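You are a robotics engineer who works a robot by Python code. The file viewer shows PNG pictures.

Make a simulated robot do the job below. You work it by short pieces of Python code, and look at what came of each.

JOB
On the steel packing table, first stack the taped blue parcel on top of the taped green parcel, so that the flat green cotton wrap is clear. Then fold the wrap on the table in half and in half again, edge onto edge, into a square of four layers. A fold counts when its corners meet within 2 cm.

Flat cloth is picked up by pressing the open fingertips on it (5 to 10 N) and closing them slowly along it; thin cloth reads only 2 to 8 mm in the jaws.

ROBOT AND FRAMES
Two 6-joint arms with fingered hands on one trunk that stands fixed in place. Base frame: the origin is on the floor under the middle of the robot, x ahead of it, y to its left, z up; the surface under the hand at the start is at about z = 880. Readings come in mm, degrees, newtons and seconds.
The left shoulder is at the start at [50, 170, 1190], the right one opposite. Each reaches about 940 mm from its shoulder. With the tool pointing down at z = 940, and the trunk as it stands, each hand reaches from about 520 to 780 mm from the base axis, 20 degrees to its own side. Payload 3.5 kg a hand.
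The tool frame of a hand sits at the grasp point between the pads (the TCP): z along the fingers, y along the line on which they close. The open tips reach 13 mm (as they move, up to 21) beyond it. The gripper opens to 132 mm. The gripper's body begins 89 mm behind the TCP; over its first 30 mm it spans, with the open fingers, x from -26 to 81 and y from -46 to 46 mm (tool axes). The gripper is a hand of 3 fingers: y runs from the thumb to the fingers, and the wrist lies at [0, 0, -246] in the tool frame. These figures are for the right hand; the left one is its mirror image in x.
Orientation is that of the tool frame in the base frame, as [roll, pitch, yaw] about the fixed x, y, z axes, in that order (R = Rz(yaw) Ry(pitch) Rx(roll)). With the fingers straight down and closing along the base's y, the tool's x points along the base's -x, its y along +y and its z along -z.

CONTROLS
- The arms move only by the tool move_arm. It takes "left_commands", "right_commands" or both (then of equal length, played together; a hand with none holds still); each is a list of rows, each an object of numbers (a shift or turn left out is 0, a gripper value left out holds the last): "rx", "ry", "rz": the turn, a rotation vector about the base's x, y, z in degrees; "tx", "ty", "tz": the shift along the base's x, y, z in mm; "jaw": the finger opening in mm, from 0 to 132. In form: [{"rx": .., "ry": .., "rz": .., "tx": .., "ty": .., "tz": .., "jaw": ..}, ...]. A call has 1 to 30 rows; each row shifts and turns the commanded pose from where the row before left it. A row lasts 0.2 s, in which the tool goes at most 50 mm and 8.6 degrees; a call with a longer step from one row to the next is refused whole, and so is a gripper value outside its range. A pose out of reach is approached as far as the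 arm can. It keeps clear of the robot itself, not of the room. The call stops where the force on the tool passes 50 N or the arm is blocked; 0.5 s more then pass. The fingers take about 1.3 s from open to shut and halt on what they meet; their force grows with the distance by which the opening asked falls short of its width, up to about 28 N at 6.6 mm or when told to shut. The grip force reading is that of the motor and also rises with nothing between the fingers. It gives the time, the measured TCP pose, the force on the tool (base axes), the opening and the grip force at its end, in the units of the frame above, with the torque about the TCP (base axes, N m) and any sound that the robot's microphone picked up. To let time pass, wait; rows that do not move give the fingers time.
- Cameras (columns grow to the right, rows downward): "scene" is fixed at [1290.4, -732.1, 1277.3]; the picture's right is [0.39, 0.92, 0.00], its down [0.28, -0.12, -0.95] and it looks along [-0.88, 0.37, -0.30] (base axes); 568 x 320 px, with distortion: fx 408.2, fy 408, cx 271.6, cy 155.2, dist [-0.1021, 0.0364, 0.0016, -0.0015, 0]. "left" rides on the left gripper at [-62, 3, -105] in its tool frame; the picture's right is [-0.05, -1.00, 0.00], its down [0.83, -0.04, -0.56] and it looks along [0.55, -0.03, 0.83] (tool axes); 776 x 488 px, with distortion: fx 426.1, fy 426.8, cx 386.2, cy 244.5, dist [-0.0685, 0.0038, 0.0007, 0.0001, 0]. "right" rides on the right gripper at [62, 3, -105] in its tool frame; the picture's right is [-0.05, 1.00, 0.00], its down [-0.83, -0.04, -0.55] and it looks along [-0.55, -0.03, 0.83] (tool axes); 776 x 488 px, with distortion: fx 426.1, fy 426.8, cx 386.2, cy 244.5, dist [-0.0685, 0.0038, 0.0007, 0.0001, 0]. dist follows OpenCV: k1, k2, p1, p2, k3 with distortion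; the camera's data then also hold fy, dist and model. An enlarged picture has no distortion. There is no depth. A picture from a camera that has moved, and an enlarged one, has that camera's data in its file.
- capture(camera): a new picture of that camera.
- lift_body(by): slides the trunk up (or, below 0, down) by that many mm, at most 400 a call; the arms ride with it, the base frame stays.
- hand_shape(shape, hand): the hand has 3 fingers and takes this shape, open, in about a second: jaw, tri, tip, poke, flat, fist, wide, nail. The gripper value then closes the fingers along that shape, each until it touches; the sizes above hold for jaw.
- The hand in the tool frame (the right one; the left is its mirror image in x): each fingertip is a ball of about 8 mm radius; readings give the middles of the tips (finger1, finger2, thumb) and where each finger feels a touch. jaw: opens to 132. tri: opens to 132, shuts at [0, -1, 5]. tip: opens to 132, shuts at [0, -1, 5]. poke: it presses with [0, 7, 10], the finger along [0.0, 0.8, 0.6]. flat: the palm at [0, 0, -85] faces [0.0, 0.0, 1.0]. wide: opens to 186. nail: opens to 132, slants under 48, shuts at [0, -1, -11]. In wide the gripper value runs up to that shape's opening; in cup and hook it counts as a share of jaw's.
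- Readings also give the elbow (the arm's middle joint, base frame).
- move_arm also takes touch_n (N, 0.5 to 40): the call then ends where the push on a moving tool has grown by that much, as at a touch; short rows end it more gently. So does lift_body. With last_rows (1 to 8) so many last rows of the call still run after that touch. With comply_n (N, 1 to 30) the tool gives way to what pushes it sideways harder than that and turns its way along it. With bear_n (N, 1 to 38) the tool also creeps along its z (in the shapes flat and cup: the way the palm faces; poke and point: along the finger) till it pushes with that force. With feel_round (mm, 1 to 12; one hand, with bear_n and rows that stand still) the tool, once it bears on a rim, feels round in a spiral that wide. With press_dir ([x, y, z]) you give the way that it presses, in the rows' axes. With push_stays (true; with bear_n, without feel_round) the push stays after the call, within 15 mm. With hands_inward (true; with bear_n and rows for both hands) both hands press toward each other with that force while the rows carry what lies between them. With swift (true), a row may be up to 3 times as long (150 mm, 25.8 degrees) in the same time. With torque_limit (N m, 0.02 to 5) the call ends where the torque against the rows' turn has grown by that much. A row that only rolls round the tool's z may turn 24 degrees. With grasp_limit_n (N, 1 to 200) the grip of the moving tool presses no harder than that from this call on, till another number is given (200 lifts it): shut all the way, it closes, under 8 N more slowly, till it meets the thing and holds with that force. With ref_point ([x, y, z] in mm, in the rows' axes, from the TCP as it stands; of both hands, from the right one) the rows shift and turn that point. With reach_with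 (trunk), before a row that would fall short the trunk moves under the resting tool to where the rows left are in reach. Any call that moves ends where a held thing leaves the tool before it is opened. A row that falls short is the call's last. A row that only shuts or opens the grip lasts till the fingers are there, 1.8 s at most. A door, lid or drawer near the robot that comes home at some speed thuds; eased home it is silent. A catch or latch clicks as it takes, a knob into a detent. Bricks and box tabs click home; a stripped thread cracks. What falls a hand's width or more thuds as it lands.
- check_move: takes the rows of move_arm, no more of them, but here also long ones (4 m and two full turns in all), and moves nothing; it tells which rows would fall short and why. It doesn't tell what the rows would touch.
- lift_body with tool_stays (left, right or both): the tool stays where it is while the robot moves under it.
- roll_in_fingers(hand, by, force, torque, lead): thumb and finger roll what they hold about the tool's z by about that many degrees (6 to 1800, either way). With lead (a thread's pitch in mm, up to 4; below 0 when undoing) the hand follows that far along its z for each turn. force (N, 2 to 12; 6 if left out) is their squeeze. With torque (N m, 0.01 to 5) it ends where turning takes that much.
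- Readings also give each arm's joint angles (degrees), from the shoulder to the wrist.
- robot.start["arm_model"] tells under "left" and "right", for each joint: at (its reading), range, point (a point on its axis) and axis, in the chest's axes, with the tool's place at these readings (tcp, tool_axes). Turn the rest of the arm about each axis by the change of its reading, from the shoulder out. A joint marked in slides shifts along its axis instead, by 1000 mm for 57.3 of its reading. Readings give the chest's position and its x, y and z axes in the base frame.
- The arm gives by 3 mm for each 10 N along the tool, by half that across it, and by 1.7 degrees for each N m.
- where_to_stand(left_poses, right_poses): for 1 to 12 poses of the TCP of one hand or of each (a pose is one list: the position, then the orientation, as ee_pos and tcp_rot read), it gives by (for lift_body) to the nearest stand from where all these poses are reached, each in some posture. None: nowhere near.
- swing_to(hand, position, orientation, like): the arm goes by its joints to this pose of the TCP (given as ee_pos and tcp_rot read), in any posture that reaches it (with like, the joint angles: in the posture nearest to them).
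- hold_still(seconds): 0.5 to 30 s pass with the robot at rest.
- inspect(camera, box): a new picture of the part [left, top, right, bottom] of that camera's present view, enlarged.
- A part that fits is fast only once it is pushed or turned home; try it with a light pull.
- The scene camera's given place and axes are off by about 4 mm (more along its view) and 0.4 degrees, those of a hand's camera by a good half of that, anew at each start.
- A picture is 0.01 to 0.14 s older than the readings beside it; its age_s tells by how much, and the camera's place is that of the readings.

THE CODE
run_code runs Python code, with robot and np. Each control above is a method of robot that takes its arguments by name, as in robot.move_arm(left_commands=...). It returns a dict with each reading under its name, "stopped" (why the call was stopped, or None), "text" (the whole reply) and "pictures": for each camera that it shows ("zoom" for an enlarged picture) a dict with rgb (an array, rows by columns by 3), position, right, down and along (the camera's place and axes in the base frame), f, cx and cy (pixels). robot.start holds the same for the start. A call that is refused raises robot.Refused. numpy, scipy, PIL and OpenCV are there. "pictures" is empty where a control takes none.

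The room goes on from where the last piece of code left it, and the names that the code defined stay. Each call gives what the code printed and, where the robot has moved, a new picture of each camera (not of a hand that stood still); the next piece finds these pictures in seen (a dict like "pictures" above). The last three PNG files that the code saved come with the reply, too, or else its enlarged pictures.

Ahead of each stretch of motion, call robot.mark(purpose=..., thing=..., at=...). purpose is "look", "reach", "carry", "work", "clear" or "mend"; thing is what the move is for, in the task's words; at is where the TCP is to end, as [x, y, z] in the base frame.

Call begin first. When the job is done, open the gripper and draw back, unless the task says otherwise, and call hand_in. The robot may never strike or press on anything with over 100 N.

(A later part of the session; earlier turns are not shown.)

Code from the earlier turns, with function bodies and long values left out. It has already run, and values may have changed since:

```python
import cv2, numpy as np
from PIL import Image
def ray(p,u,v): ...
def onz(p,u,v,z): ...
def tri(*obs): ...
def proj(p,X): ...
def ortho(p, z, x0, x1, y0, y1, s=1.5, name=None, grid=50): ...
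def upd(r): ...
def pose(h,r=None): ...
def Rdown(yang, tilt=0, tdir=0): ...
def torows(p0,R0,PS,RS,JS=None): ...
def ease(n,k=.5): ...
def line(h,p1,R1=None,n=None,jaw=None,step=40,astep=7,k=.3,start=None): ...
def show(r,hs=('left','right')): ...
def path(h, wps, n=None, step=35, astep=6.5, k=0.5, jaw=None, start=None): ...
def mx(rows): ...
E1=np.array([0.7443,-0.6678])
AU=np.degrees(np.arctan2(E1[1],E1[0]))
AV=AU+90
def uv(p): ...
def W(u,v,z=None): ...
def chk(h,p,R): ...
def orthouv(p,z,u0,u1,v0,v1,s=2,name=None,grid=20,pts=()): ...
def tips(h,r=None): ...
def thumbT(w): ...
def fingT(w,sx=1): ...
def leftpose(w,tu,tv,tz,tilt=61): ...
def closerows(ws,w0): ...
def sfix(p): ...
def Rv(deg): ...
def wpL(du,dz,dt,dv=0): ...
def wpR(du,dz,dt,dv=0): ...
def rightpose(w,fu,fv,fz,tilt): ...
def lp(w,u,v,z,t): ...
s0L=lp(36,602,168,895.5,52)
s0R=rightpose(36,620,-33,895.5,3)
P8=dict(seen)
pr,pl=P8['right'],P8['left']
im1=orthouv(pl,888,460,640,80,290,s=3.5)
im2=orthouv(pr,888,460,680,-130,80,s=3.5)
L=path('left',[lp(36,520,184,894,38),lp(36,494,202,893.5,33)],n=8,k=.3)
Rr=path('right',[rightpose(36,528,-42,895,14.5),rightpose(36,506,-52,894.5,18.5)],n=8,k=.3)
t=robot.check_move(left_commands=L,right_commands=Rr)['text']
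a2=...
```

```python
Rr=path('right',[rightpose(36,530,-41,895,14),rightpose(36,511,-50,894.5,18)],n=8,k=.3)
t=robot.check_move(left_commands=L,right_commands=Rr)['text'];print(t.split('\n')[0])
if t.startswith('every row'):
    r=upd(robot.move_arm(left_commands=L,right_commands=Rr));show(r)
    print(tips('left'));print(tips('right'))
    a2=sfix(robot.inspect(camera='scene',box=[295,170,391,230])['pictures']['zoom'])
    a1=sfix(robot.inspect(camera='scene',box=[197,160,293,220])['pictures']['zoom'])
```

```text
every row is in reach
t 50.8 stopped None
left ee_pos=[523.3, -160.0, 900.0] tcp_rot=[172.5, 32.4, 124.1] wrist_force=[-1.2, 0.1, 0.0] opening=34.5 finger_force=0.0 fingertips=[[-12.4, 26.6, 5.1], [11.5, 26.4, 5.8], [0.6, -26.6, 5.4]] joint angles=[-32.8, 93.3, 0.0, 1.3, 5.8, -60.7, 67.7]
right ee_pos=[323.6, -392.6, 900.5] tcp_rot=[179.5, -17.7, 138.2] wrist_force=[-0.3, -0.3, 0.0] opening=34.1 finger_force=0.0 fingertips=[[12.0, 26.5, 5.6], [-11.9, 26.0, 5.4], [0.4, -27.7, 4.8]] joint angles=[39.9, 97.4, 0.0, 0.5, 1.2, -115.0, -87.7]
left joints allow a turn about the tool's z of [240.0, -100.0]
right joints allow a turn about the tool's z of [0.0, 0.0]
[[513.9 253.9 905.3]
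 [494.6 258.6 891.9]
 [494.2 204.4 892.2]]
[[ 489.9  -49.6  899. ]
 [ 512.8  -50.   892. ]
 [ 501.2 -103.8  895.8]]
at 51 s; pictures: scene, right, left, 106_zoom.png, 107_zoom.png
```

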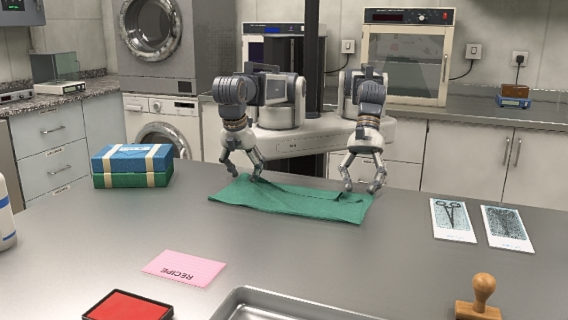

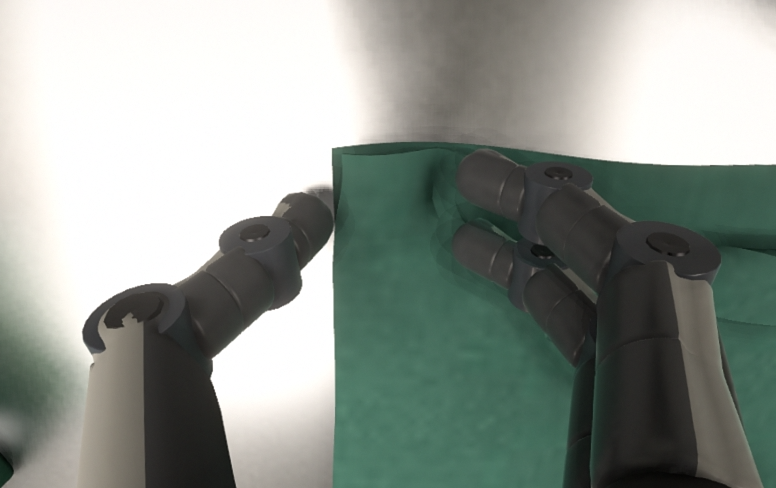

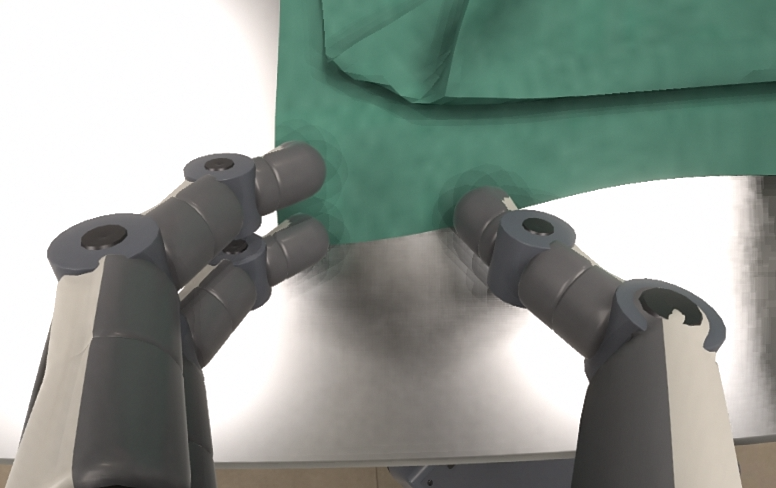

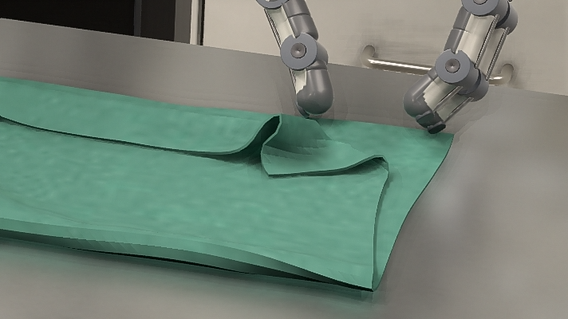

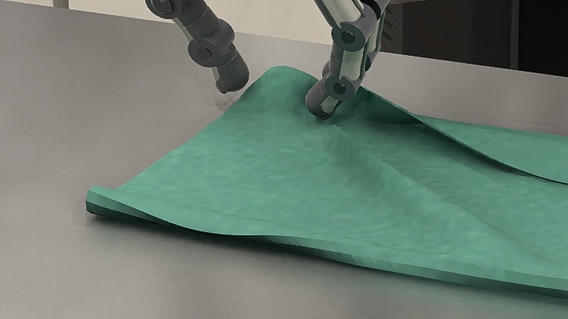

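```python
P9=dict(seen)
print('tip',uv(onz(a2,270,175,884)),'lip edge',[uv(onz(a2,*q,885)) for q in[(10,120),(120,145),(235,153)]],'side fold',uv(onz(a2,385,160,890)))
robot.mark(purpose='mend',thing='turned-back left corner of the green cotton wrap',at=list(map(float,lp(36,493,228,893.5,30)[0])))
L=path('left',[lp(36,503,198,915,33),lp(36,555,182,926,30),lp(36,598,177,912,28),lp(36,600,179,895,28)],n=11,k=.3)
L+=path('left',[lp(36,570,186,894,28),lp(36,535,201,894,28)],n=8,k=.2,start=lp(36,600,179,895,28))
t=robot.check_move(left_commands=L)['text'];print(t.split('\n')[0],mx(L))
if t.startswith('every row'):
    r=upd(robot.move_arm(left_commands=L));show(r,['left'])
    print(tips('left'))
    a2=sfix(robot.inspect(camera='scene',box=[285,170,391,230])['pictures']['zoom'])
```

```text
tip [573.3 195.1 884. ] lip edge [array([553.1,  69.4, 885. ]), array([564.8, 125.1, 885. ]), array([556.8, 176.4, 885. ])] side fold [554.2 242.6 890. ]
every row is in reach (19, np.float64(17.05550437083911), np.float64(0.816933478919811))
t 55.2 stopped None
left ee_pos=[552.8, -188.8, 898.9] tcp_rot=[174.1, 27.3, 125.5] wrist_force=[0.0, -0.5, -0.5] opening=34.6 finger_force=0.2 fingertips=[[-12.4, 26.6, 5.1], [12.9, 26.5, 4.7], [0.6, -26.6, 5.4]] joint angles=[-34.0, 94.1, 0.0, 4.8, 3.9, -66.5, 70.4]
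left joints allow a turn about the tool's z of [240.0, -100.0]
[[555.2 252.3 902.5]
 [533.1 257.1 891.2]
 [535.  202.7 891.4]]
at 55 s; pictures: scene, left, 111_zoom.png
```

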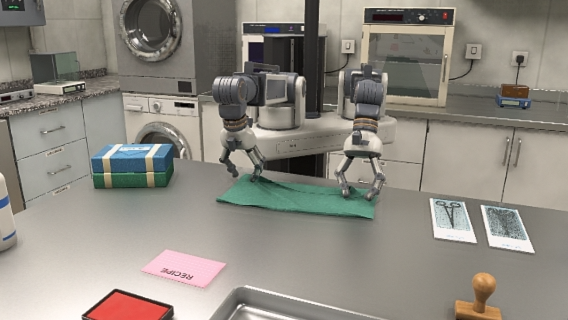

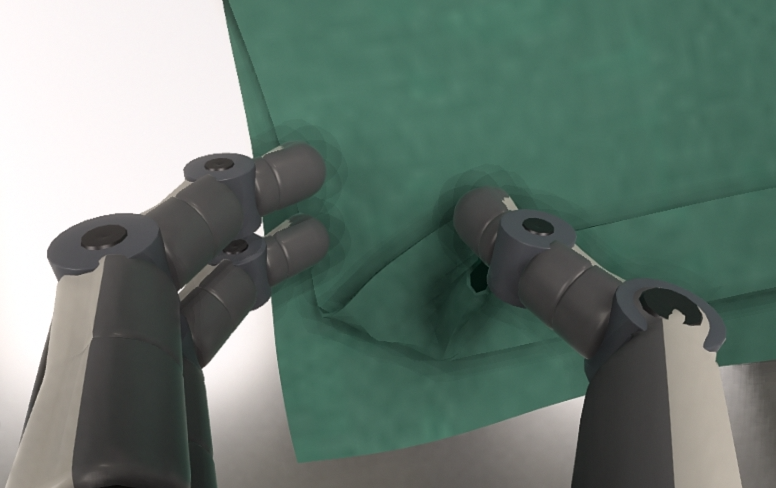

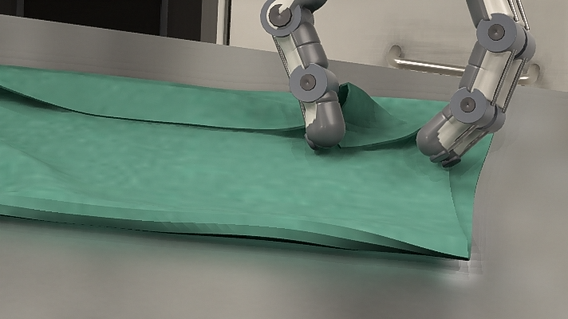

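```python
P10=dict(seen);pl=P10['left'];pr=robot.capture(camera='right')['pictures']['right']
zc=sfix(robot.inspect(camera='scene',box=[205,150,395,257])['pictures']['zoom'])
im1=orthouv(pl,885,420,660,100,320,s=3);im2=orthouv(pr,885,440,700,-130,90,s=3)
Image.fromarray(im1).save('o4.png');Image.fromarray(im2).save('o5.png');Image.fromarray(zc['rgb']).resize((1136,638),Image.LANCZOS).save('o6.png')
print('C',uv(onz(pl,298,461,881)))
```

```text
C [454.7 272.3 881. ]
at 55 s; pictures: o4.png, o5.png, o6.png
```

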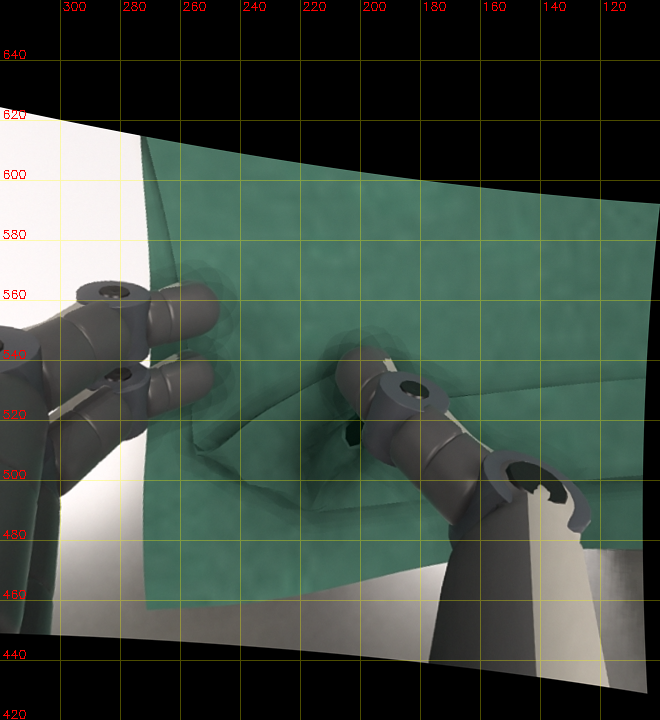

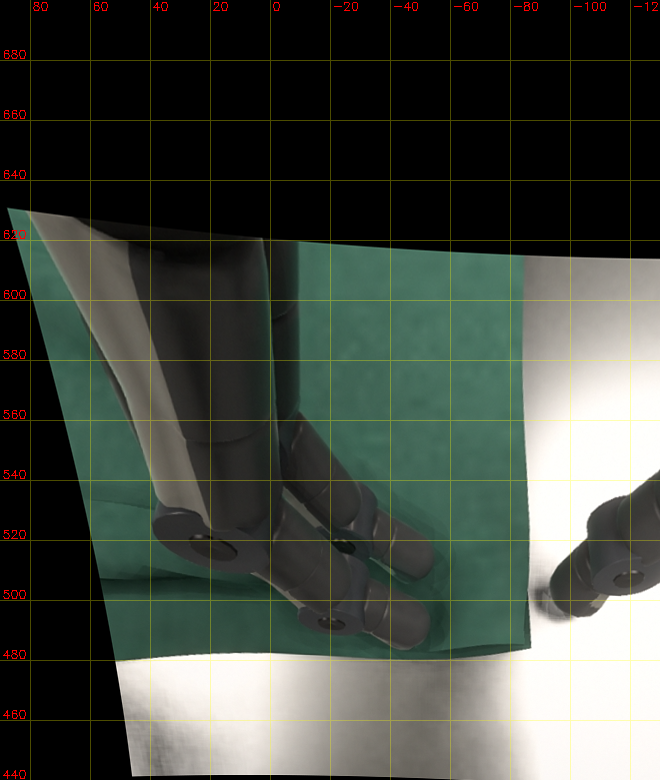

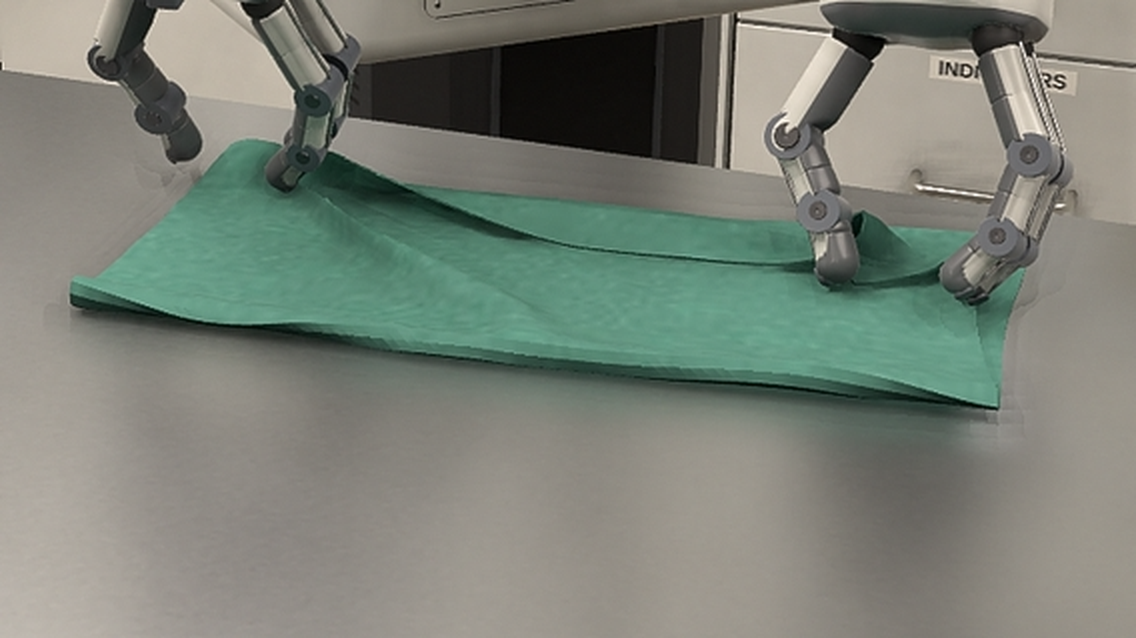

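```python
cR=uv(onz(zc,36,152,882));cL=uv(onz(zc,499,204,882));print(cR,cL,uv(onz(zc,270,184,882)))
print('D',uv(onz(pr,*proj(pr,W(484,-86,885))[0],881)))
Dd=np.array([483,-86.5]);Cc=np.array([454.7,272.3])
mo=(Dd+Cc)/2;mc=(cR[:2]+cL[:2])/2;print(mo,mc)
RR2=Rdown(AV+3)
robot.mark(purpose='reach',thing='middle of the green cotton wrap, to hold it down',at=list(map(float,W(620,95,896))))
Rr=path('right',[(W(522,-70,922),Rdown(AV,13,AU+180)),(W(570,0,945),Rdown(AV+1,4,AU+180)),(W(617,85,925),RR2),(W(620,95,903),RR2)],n=12,jaw=[36,36,40,44,47,50,50,50,50,50,50,50])
L=[dict(tz=3,tx=float(2*E1[0]),ty=float(2*E1[1])),dict(tz=3),dict(tz=2.5)]+[dict() for _ in range(9)]
t=robot.check_move(left_commands=L,right_commands=Rr)['text'];print(t.split('\n')[0],mx(Rr))
if t.startswith('every row'):
    r=upd(robot.move_arm(left_commands=L,right_commands=Rr));show(r)
    print(tips('left'));print(tips('right'))
    zc=sfix(robot.inspect(camera='scene',box=[205,150,395,257])['pictures']['zoom'])
```

```text
[654.3 -85.2 882. ] [628.2 275.1 882. ] [650.1 108.2 882. ]
D [484.3 -86.4 881. ]
[468.9  92.9] [641.3  95. ]
every row is in reach (12, np.float64(27.660094394347507), np.float64(2.573589133994028))
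t 58.1 stopped None
left ee_pos=[554.5, -191.7, 907.4] tcp_rot=[174.1, 27.3, 125.5] wrist_force=[-0.1, -0.3, 0.6] opening=34.6 finger_force=0.1 fingertips=[[-12.4, 26.6, 5.1], [12.9, 26.5, 4.7], [0.6, -26.6, 5.4]] joint angles=[-34.2, 95.2, 0.0, 5.0, 3.8, -67.5, 70.6]
right ee_pos=[522.7, -342.5, 903.5] tcp_rot=[-180.0, -0.8, 141.0] wrist_force=[0.6, -0.3, -0.3] opening=47.4 finger_force=0.1 fingertips=[[12.1, 31.7, 5.9], [-12.3, 32.4, 5.8], [0.4, -34.0, 4.9]] joint angles=[20.1, 97.8, 0.0, 5.2, 0.1, -98.6, -71.1]
left joints allow a turn about the tool's z of [240.0, -100.0]
right joints allow a turn about the tool's z of [240.0, -100.0]
[[558.4 251.3 911. ]
 [536.3 256.1 899.7]
 [538.2 201.6 899.9]]
[[604.  125.2 897.8]
 [628.3 127.1 897.5]
 [619.   60.2 898.6]]
at 58 s; pictures: scene, right, left, 117_zoom.png
```

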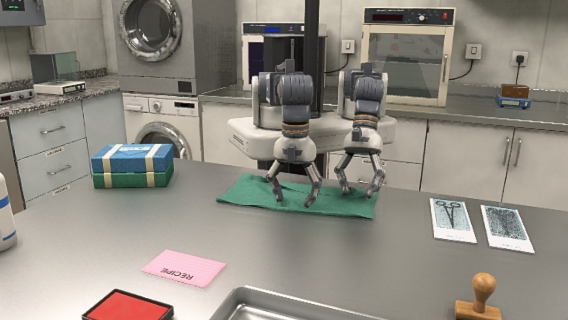

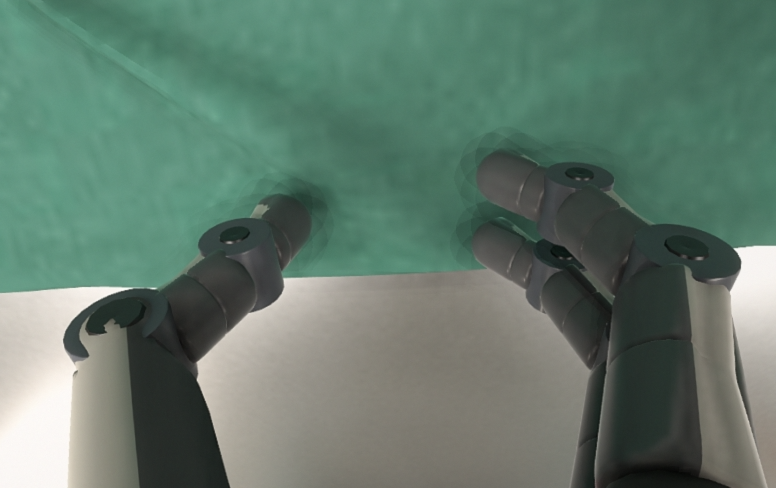

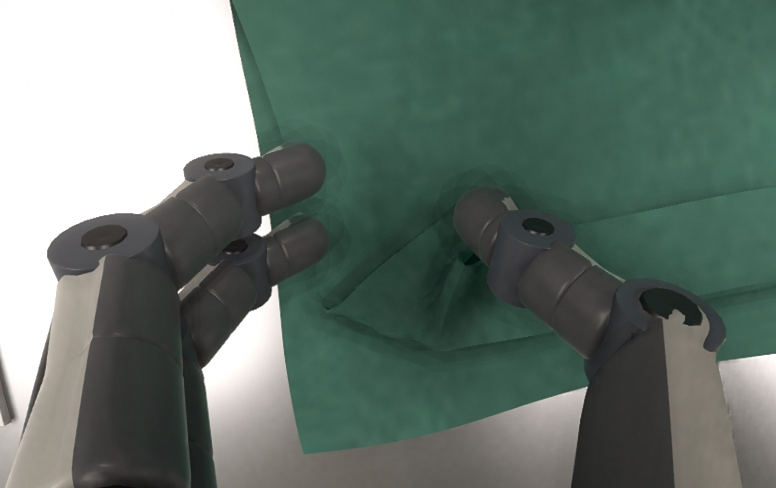

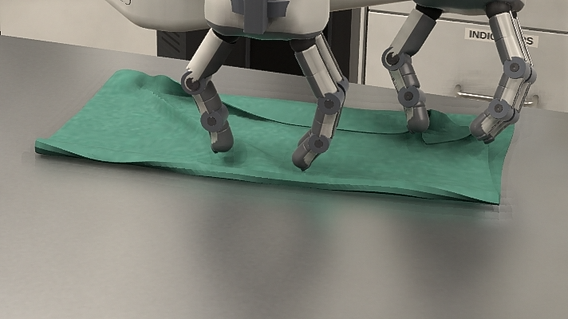

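```python
print('crease',[uv(onz(seen['right'],*q,886)) for q in[(10,292),(400,274),(760,246)]])
robot.mark(purpose='work',thing='green cotton wrap: hold it down',at=list(map(float,W(618,95,895))))
d=W(1,1)
r=upd(robot.move_arm(right_commands=[dict(tz=-4,tx=float(d[0]),ty=float(d[1])),dict(tz=-2.5),dict(),dict()],bear_n=5,push_stays=True));show(r,['right']);print(tips('right'))
robot.mark(purpose='mend',thing='turned-back left corner of the green cotton wrap',at=list(map(float,lp(36,460,235,894,24)[0])))
L=path('left',[lp(36,515,203,900,28),lp(36,492,212,900,27)],n=7,k=.2)
t=robot.check_move(left_commands=L)['text'];print(t.split('\n')[0],mx(L))
if t.startswith('every row'):
    r=upd(robot.move_arm(left_commands=L));show(r)
    print(tips('left'))
    a2=sfix(robot.inspect(camera='scene',box=[290,170,396,230])['pictures']['zoom'])
```

```text
crease [array([660.2, -56. , 886. ]), array([650. ,  98.9, 886. ]), array([637.4, 230.7, 886. ])]
t 59.4 stopped None
right ee_pos=[524.3, -342.5, 896.0] tcp_rot=[-179.9, -0.7, 141.1] wrist_force=[0.9, 0.0, 5.0] opening=48.7 finger_force=0.2 fingertips=[[11.5, 33.0, 5.5], [-12.0, 33.1, 3.9], [-0.2, -33.7, 4.4]] joint angles=[20.1, 96.9, 0.0, 5.2, 0.3, -97.5, -71.1]
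left_mean force [0.26, -0.26, 0.35]
right_mean force [0.23, -0.09, 5.95]
right_still pressing with 5
right joints allow a turn about the tool's z of [240.0, -100.0]
[[605.7 127.5 890.6]
 [629.2 128.9 891.9]
 [620.9  61.6 891.7]]
every row is in reach (7, np.float64(7.350143545394642), np.float64(0.2964349105913351))
t 61.2 stopped None
left ee_pos=[527.4, -151.6, 908.4] tcp_rot=[174.3, 26.3, 125.0] wrist_force=[0.3, -0.1, 0.1] opening=34.6 finger_force=0.1 fingertips=[[-12.4, 26.6, 5.1], [12.9, 26.5, 4.7], [0.6, -26.6, 5.4]] joint angles=[-31.9, 95.7, 0.0, 2.7, 4.9, -69.2, 67.7]
right ee_pos=[524.2, -342.4, 896.2] tcp_rot=[180.0, -0.7, 141.1] wrist_force=[0.3, -0.4, 6.5] opening=49.4 finger_force=0.1 fingertips=[[12.2, 33.2, 6.4], [-12.0, 33.1, 3.9], [-0.2, -33.7, 4.4]] joint angles=[20.1, 96.9, 0.0, 5.2, 0.3, -97.5, -71.1]
right_still pressing with 5
left joints allow a turn about the tool's z of [240.0, -100.0]
[[511.8 262.9 911.7]
 [489.5 267.9 900.9]
 [490.8 213.4 900.9]]
at 61 s; pictures: scene, right, left, 122_zoom.png
```

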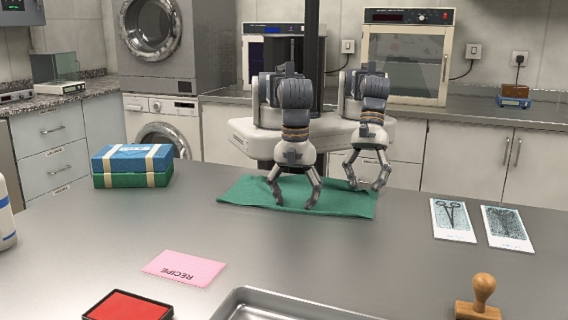

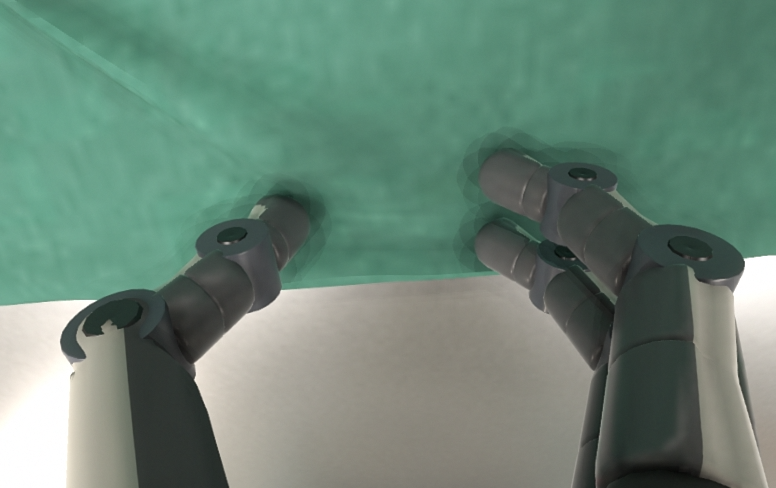

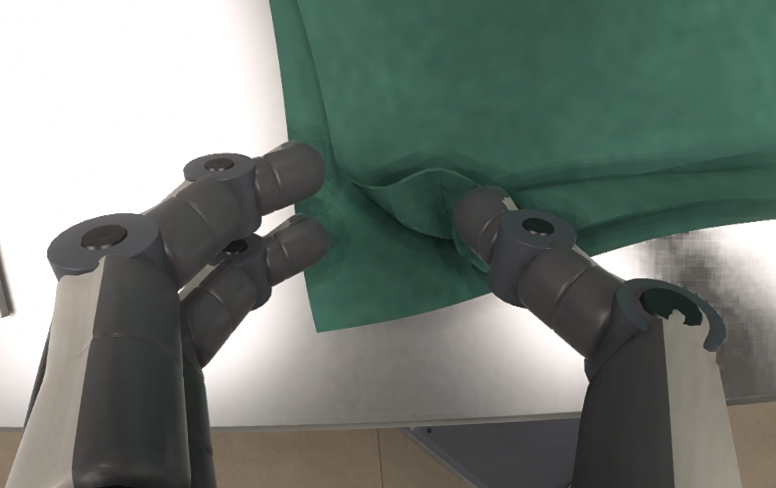

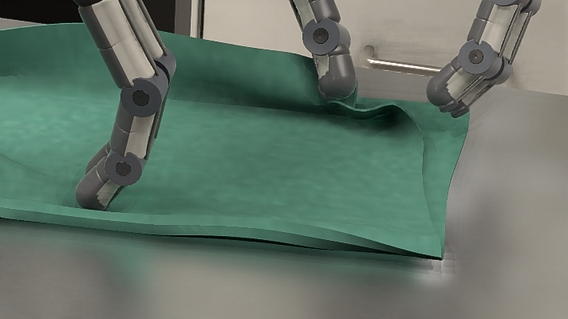

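```python
zl=robot.inspect(camera='left',box=[290,120,610,330])['pictures']['zoom']
a2=sfix(robot.inspect(camera='scene',box=[322,170,386,206])['pictures']['zoom'])
orthouv(seen['left'],890,430,560,130,300,s=5,name='o4.png')
Image.fromarray(zl['rgb']).save('o5.png');Image.fromarray(a2['rgb']).resize((1136,638),Image.LANCZOS).save('o6.png')
```

```text
at 62 s; pictures: o4.png, o5.png, o6.png
```

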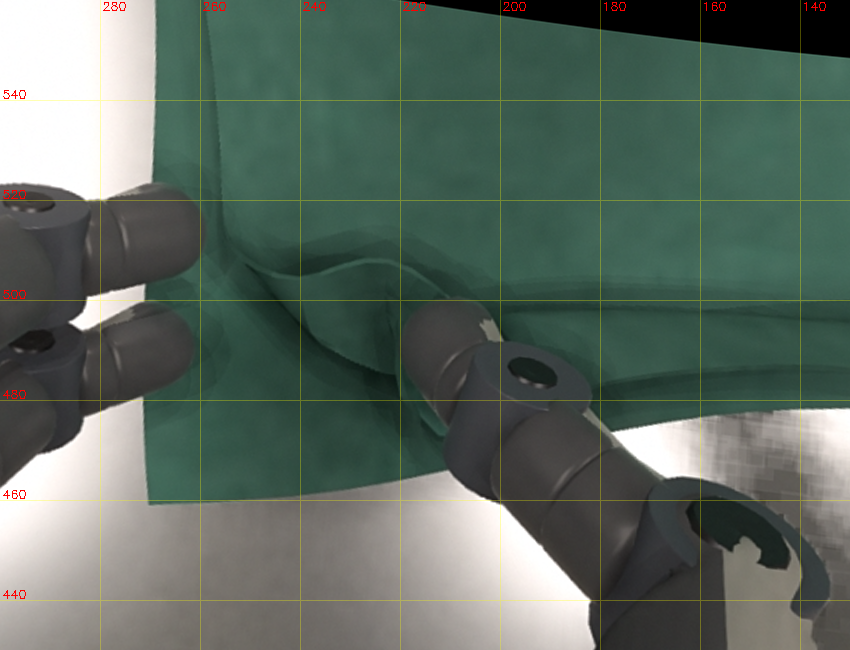

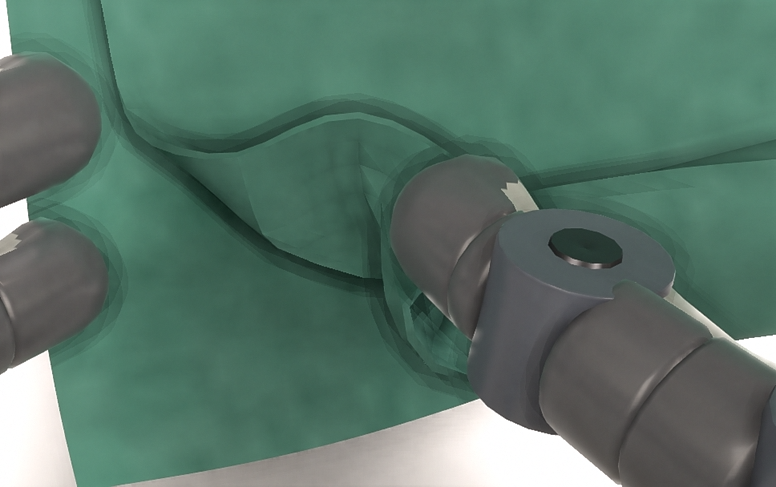

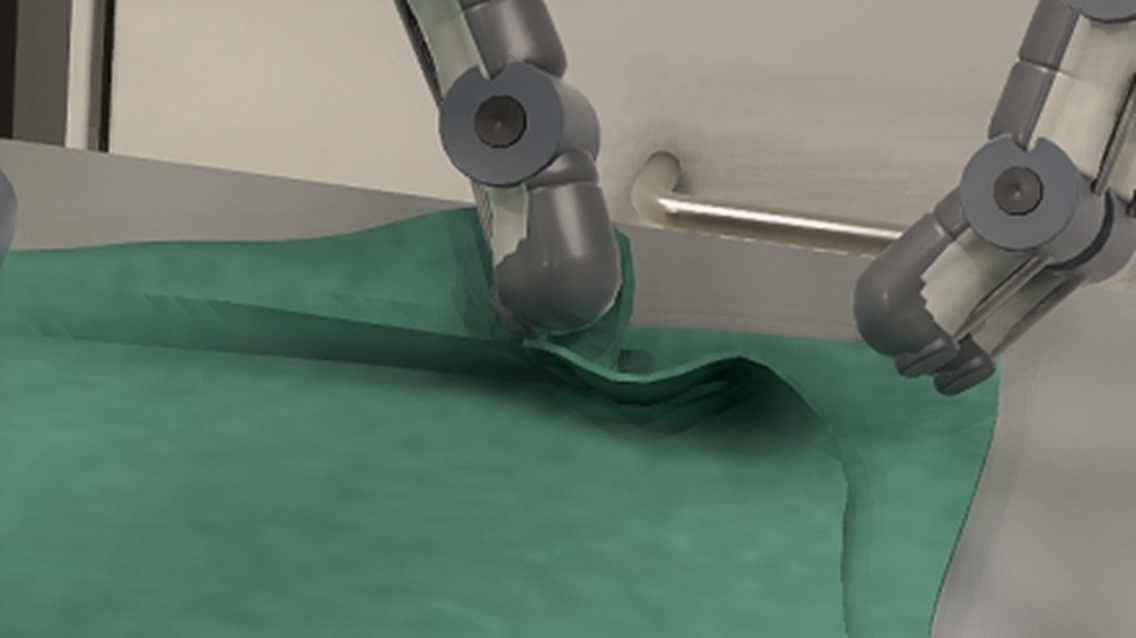

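```python
L=path('left',[lp(36,483,228,899,27),lp(36,472,246,897,27)],n=6,k=.2)
t=robot.check_move(left_commands=L)['text'];print(t.split('\n')[0],mx(L))
if t.startswith('every row'):
    r=upd(robot.move_arm(left_commands=L));show(r)
    print(tips('left'))
    zl=robot.inspect(camera='left',box=[330,100,650,310])['pictures']['zoom']
    a2=sfix(robot.inspect(camera='scene',box=[322,170,396,212])['pictures']['zoom'])
```

```text
every row is in reach (6, np.float64(7.12527033285649), np.float64(0.12748284233908283))
t 63.2 stopped None
left ee_pos=[537.0, -113.8, 901.9] tcp_rot=[174.2, 26.2, 125.6] wrist_force=[0.5, -0.1, -0.4] opening=34.8 finger_force=0.1 fingertips=[[-12.4, 26.6, 5.1], [12.9, 26.5, 4.7], [0.1, -28.4, 4.6]] joint angles=[-27.5, 95.3, 0.0, 2.0, 6.8, -69.3, 63.5]
right ee_pos=[524.0, -342.3, 896.2] tcp_rot=[179.8, -0.6, 141.0] wrist_force=[0.6, -0.2, 5.1] opening=50.2 finger_force=0.1 fingertips=[[12.2, 33.2, 6.4], [-12.2, 33.0, 6.0], [-0.2, -33.7, 4.4]] joint angles=[20.2, 97.0, 0.0, 5.1, 0.4, -97.4, -71.1]
right_still pressing with 5
left joints allow a turn about the tool's z of [230.0, -100.0]
[[493.4 297.6 905.2]
 [471.1 302.4 894.4]
 [472.8 246.1 895.2]]
at 63 s; pictures: scene, left, 128_zoom.png, 129_zoom.png
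```

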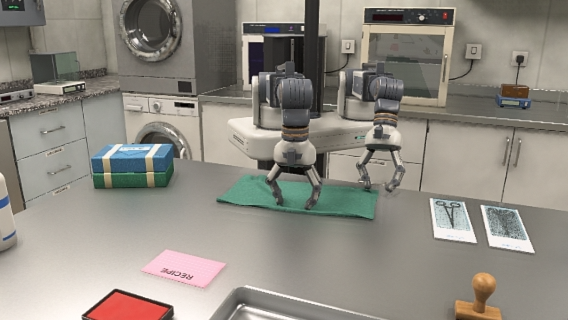

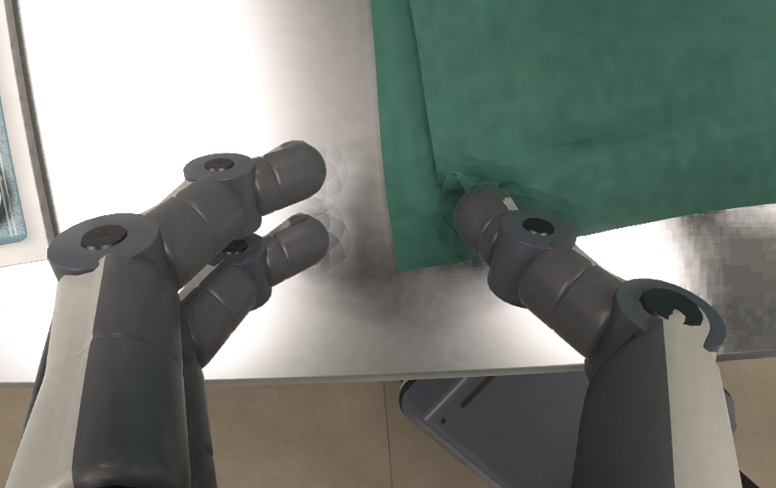

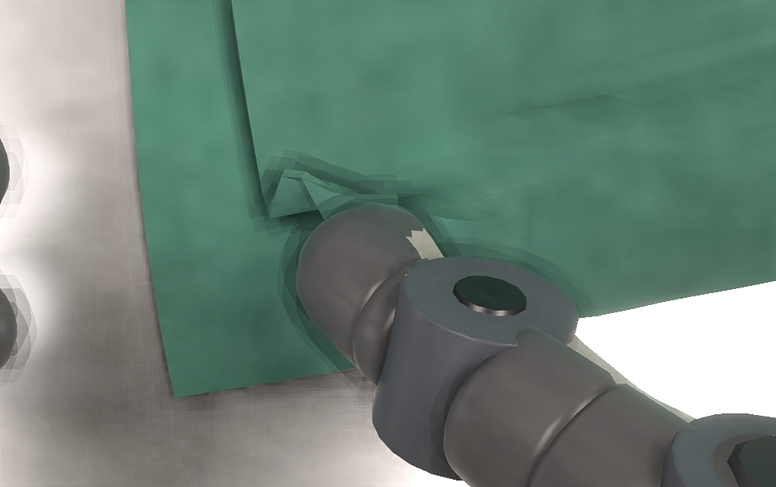

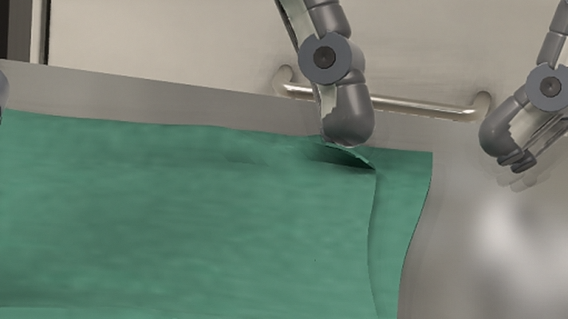

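```python
L=[dict(tz=-2)]+[dict(tx=float(W(-4.5,4.5)[0]),ty=float(W(-4.5,4.5)[1]),tz=-0.2) for _ in range(6)]
t=robot.check_move(left_commands=L)['text'];print(t.split('\n')[0],mx(L))
if t.startswith('every row'):
    r=upd(robot.move_arm(left_commands=L));show(r,['left'])
    print(tips('left'))
    zl=robot.inspect(camera='left',box=[400,30,720,240])['pictures']['zoom']
    a2=sfix(robot.inspect(camera='scene',box=[322,170,396,212])['pictures']['zoom'])
```

```text
every row is in reach (7, np.float64(6.366909993474072), np.float64(0.0))
t 65.1 stopped None
left ee_pos=[534.6, -75.4, 897.9] tcp_rot=[174.4, 26.4, 125.7] wrist_force=[-0.2, -2.5, 0.7] opening=36.4 finger_force=0.0 fingertips=[[-12.4, 26.6, 5.1], [12.9, 26.5, 4.7], [-0.5, -28.9, 3.4]] joint angles=[-23.1, 95.0, 0.0, 1.0, 8.8, -69.5, 58.9]
right_still pressing with 5
left joints allow a turn about the tool's z of [230.0, -110.0]
[[466.  324.6 901.2]
 [443.6 329.4 890.3]
 [445.3 272.4 892.6]]
at 65 s; pictures: scene, left, 133_zoom.png, 134_zoom.png
```

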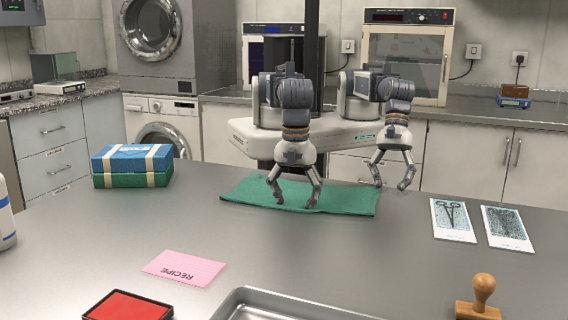

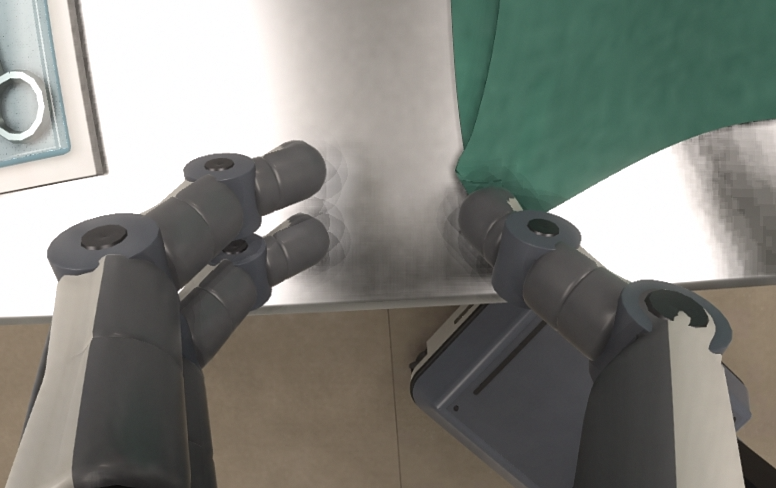

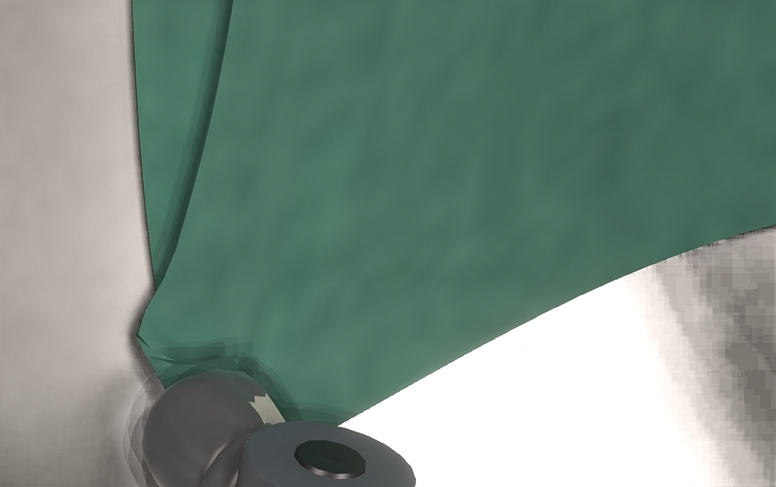

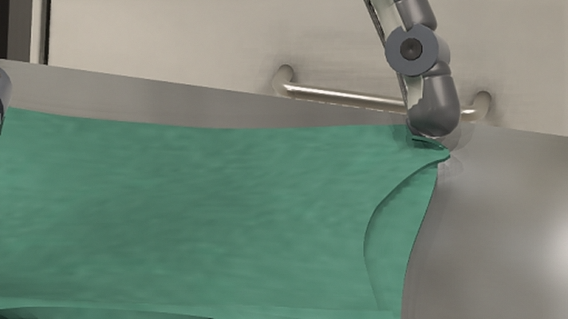

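```python
def rw(du=0,dv=0,dz=0,**k):
    d=W(du,dv);return dict(tx=float(d[0]),ty=float(d[1]),tz=float(dz),**k)
L=[rw(4,-3,0.3),rw(4,-3,0.7),rw(3,-1,2),rw(0,2,5),rw(0,5,7),rw(0,4,4)]
r=upd(robot.move_arm(left_commands=L));show(r,['left'])
print(tips('left'))
zl=robot.inspect(camera='left',box=[380,30,700,240])['pictures']['zoom']
a2=sfix(robot.inspect(camera='scene',box=[322,170,396,222])['pictures']['zoom'])
```

```text
t 66.8 stopped None
left ee_pos=[545.1, -80.0, 917.8] tcp_rot=[174.3, 26.1, 125.7] wrist_force=[0.2, -1.2, 1.2] opening=36.3 finger_force=0.0 fingertips=[[-12.4, 26.6, 5.1], [12.9, 26.5, 4.7], [0.4, -28.0, 4.1]] joint angles=[-23.1, 97.3, 0.0, 1.8, 8.6, -71.9, 59.3]
right_still pressing with 5
left joints allow a turn about the tool's z of [230.0, -110.0]
[[476.9 328.2 921.1]
 [454.5 333.  910.3]
 [455.8 277.1 911.5]]
at 67 s; pictures: scene, left, 137_zoom.png, 138_zoom.png
```

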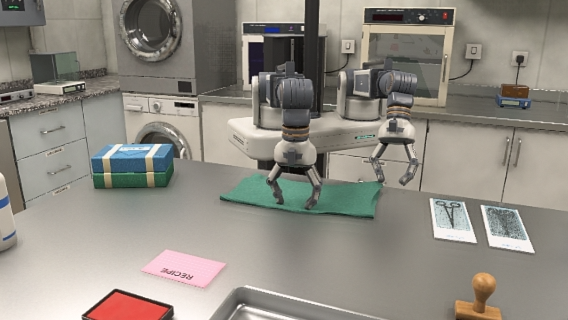

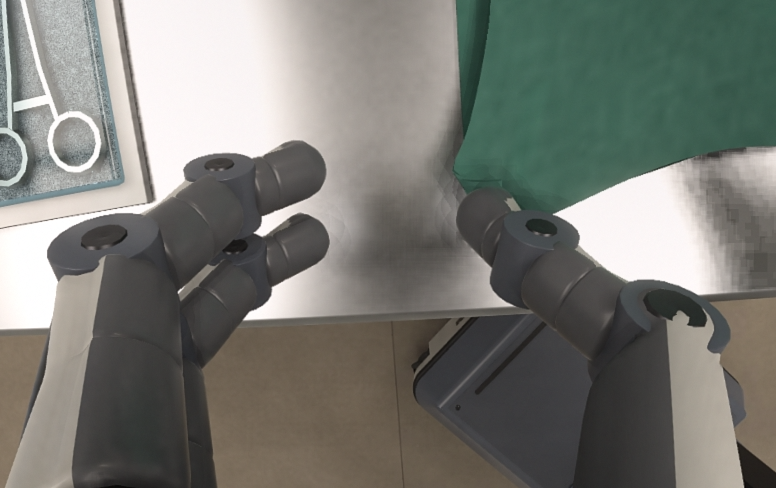

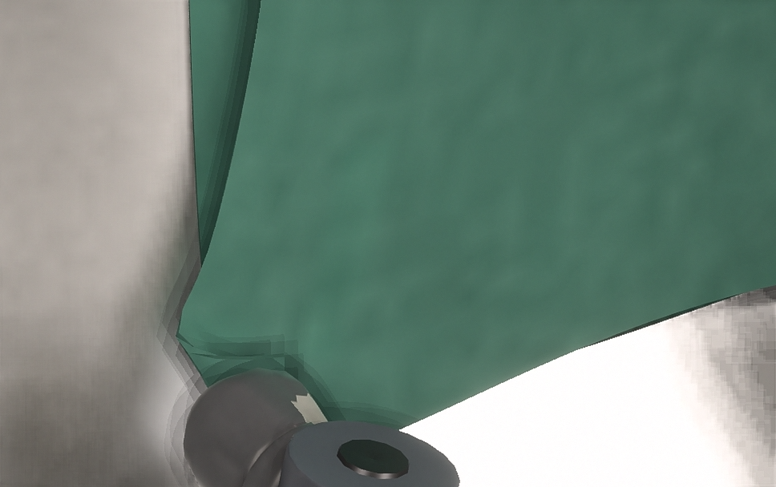

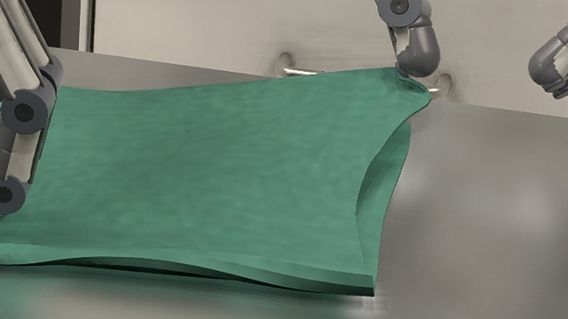

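```python
a3=sfix(robot.inspect(camera='scene',box=[358,170,398,193])['pictures']['zoom'])
zl=robot.inspect(camera='left',box=[430,145,570,235])['pictures']['zoom']
Image.fromarray(zl['rgb']).save('o5.png');Image.fromarray(a3['rgb']).resize((1136,638),Image.LANCZOS).save('o6.png')
print(r['text'])
```

```text
t: 66.8
left_ee_pos: [545.1, -80.0, 917.8]
left_tcp_rot: [174.3, 26.1, 125.7]
left_wrist_force: [0.2, -1.2, 1.2]
left_moment: [-0.04, -0.01, 0.0]
left_opening: 36.3
left_finger_force: 0.0
left_shape: tip
left_fingertips: [[-12.4, 26.6, 5.1], [12.9, 26.5, 4.7], [0.4, -28.0, 4.1]]
left_joint angles: [-23.1, 97.3, 0.0, 1.8, 8.6, -71.9, 59.3]
left_elbow: [370.5, 34.2, 1126.7]
right_ee_pos: [524.7, -341.5, 895.0]
right_tcp_rot: [179.9, -0.5, 141.1]
right_wrist_force: [-0.5, 1.1, 5.1]
right_still pressing with: 5
right_moment: [0.15, -0.11, 0.03]
right_opening: 48.7
right_finger_force: 0.1
right_shape: tip
right_fingertips: [[12.1, 32.1, 4.8], [-11.2, 33.1, 5.7], [-0.2, -33.7, 4.4]]
right_joint angles: [20.0, 96.9, 0.0, 5.1, 0.2, -97.3, -71.1]
right_elbow: [428.8, -310.3, 1132.5]
left joints allow a turn about the tool's z of: [230.0, -110.0]
trunk travel left (down, up): [-566.0, 144.0]
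chest position: [0.6, -1.0, 1080.1]
chest axes: [[1.0, 0.0, -0.0005], [0.0, 1.0, 0.0003], [0.0005, -0.0003, 1.0]]
at 67 s; pictures: o5.png, o6.png
```

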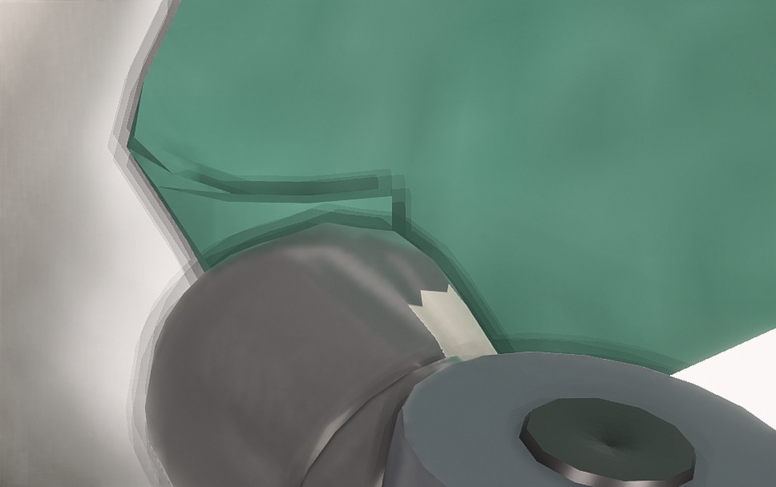

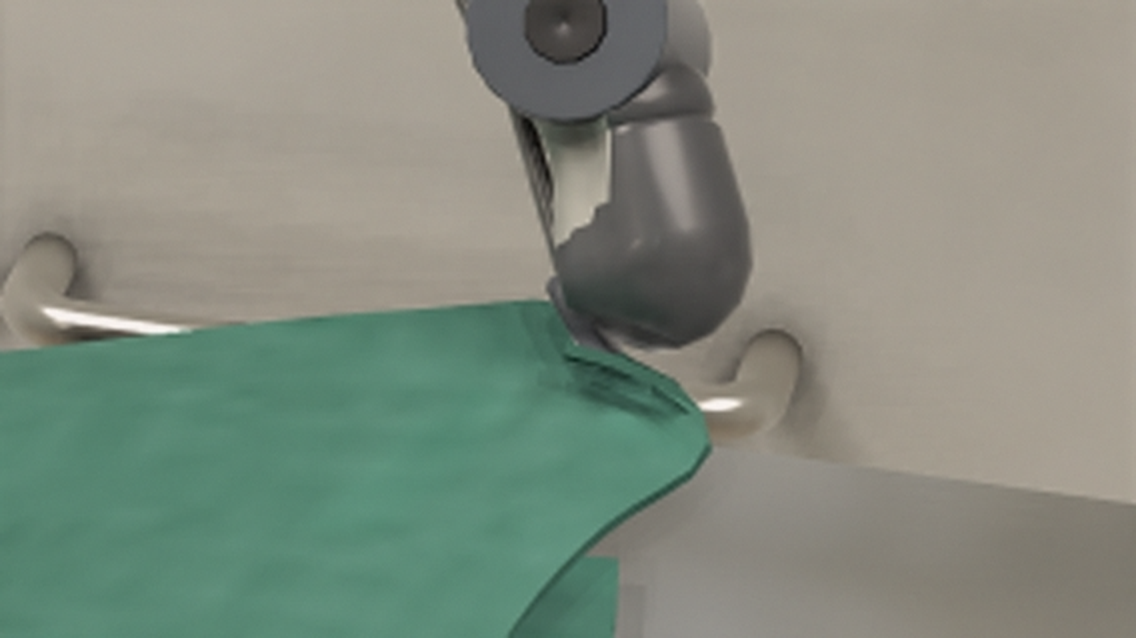

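```python
print('C',uv(onz(a3,309,279,881)))
L=[rw(1,-5,-2),rw(1,-6,-2),rw(1,-6,-1),rw(1,-6,0),rw(1,-4,1)]
r=upd(robot.move_arm(left_commands=L));show(r,['left'])
print(tips('left'))
a3=sfix(robot.inspect(camera='scene',box=[345,172,398,202])['pictures']['zoom'])
zl=robot.inspect(camera='left',box=[360,110,600,270])['pictures']['zoom']
Image.fromarray(zl['rgb']).save('o5.png');Image.fromarray(a3['rgb']).resize((1136,638),Image.LANCZOS).save('o6.png')
```

```text
C [455.6 275.3 881. ]
t 68.4 stopped None
left ee_pos=[530.0, -102.9, 913.6] tcp_rot=[174.2, 26.2, 125.6] wrist_force=[0.4, 0.3, 0.7] opening=34.8 finger_force=0.0 fingertips=[[-12.4, 26.6, 5.1], [12.9, 26.5, 4.7], [0.0, -27.7, 4.2]] joint angles=[-26.5, 96.8, 0.0, 1.5, 7.1, -70.9, 62.7]
right_still pressing with 5
left joints allow a turn about the tool's z of [230.0, -110.0]
[[480.9 301.  916.9]
 [458.6 305.9 906.1]
 [460.3 250.2 907.3]]
at 68 s; pictures: scene, left, o5.png, o6.png
```

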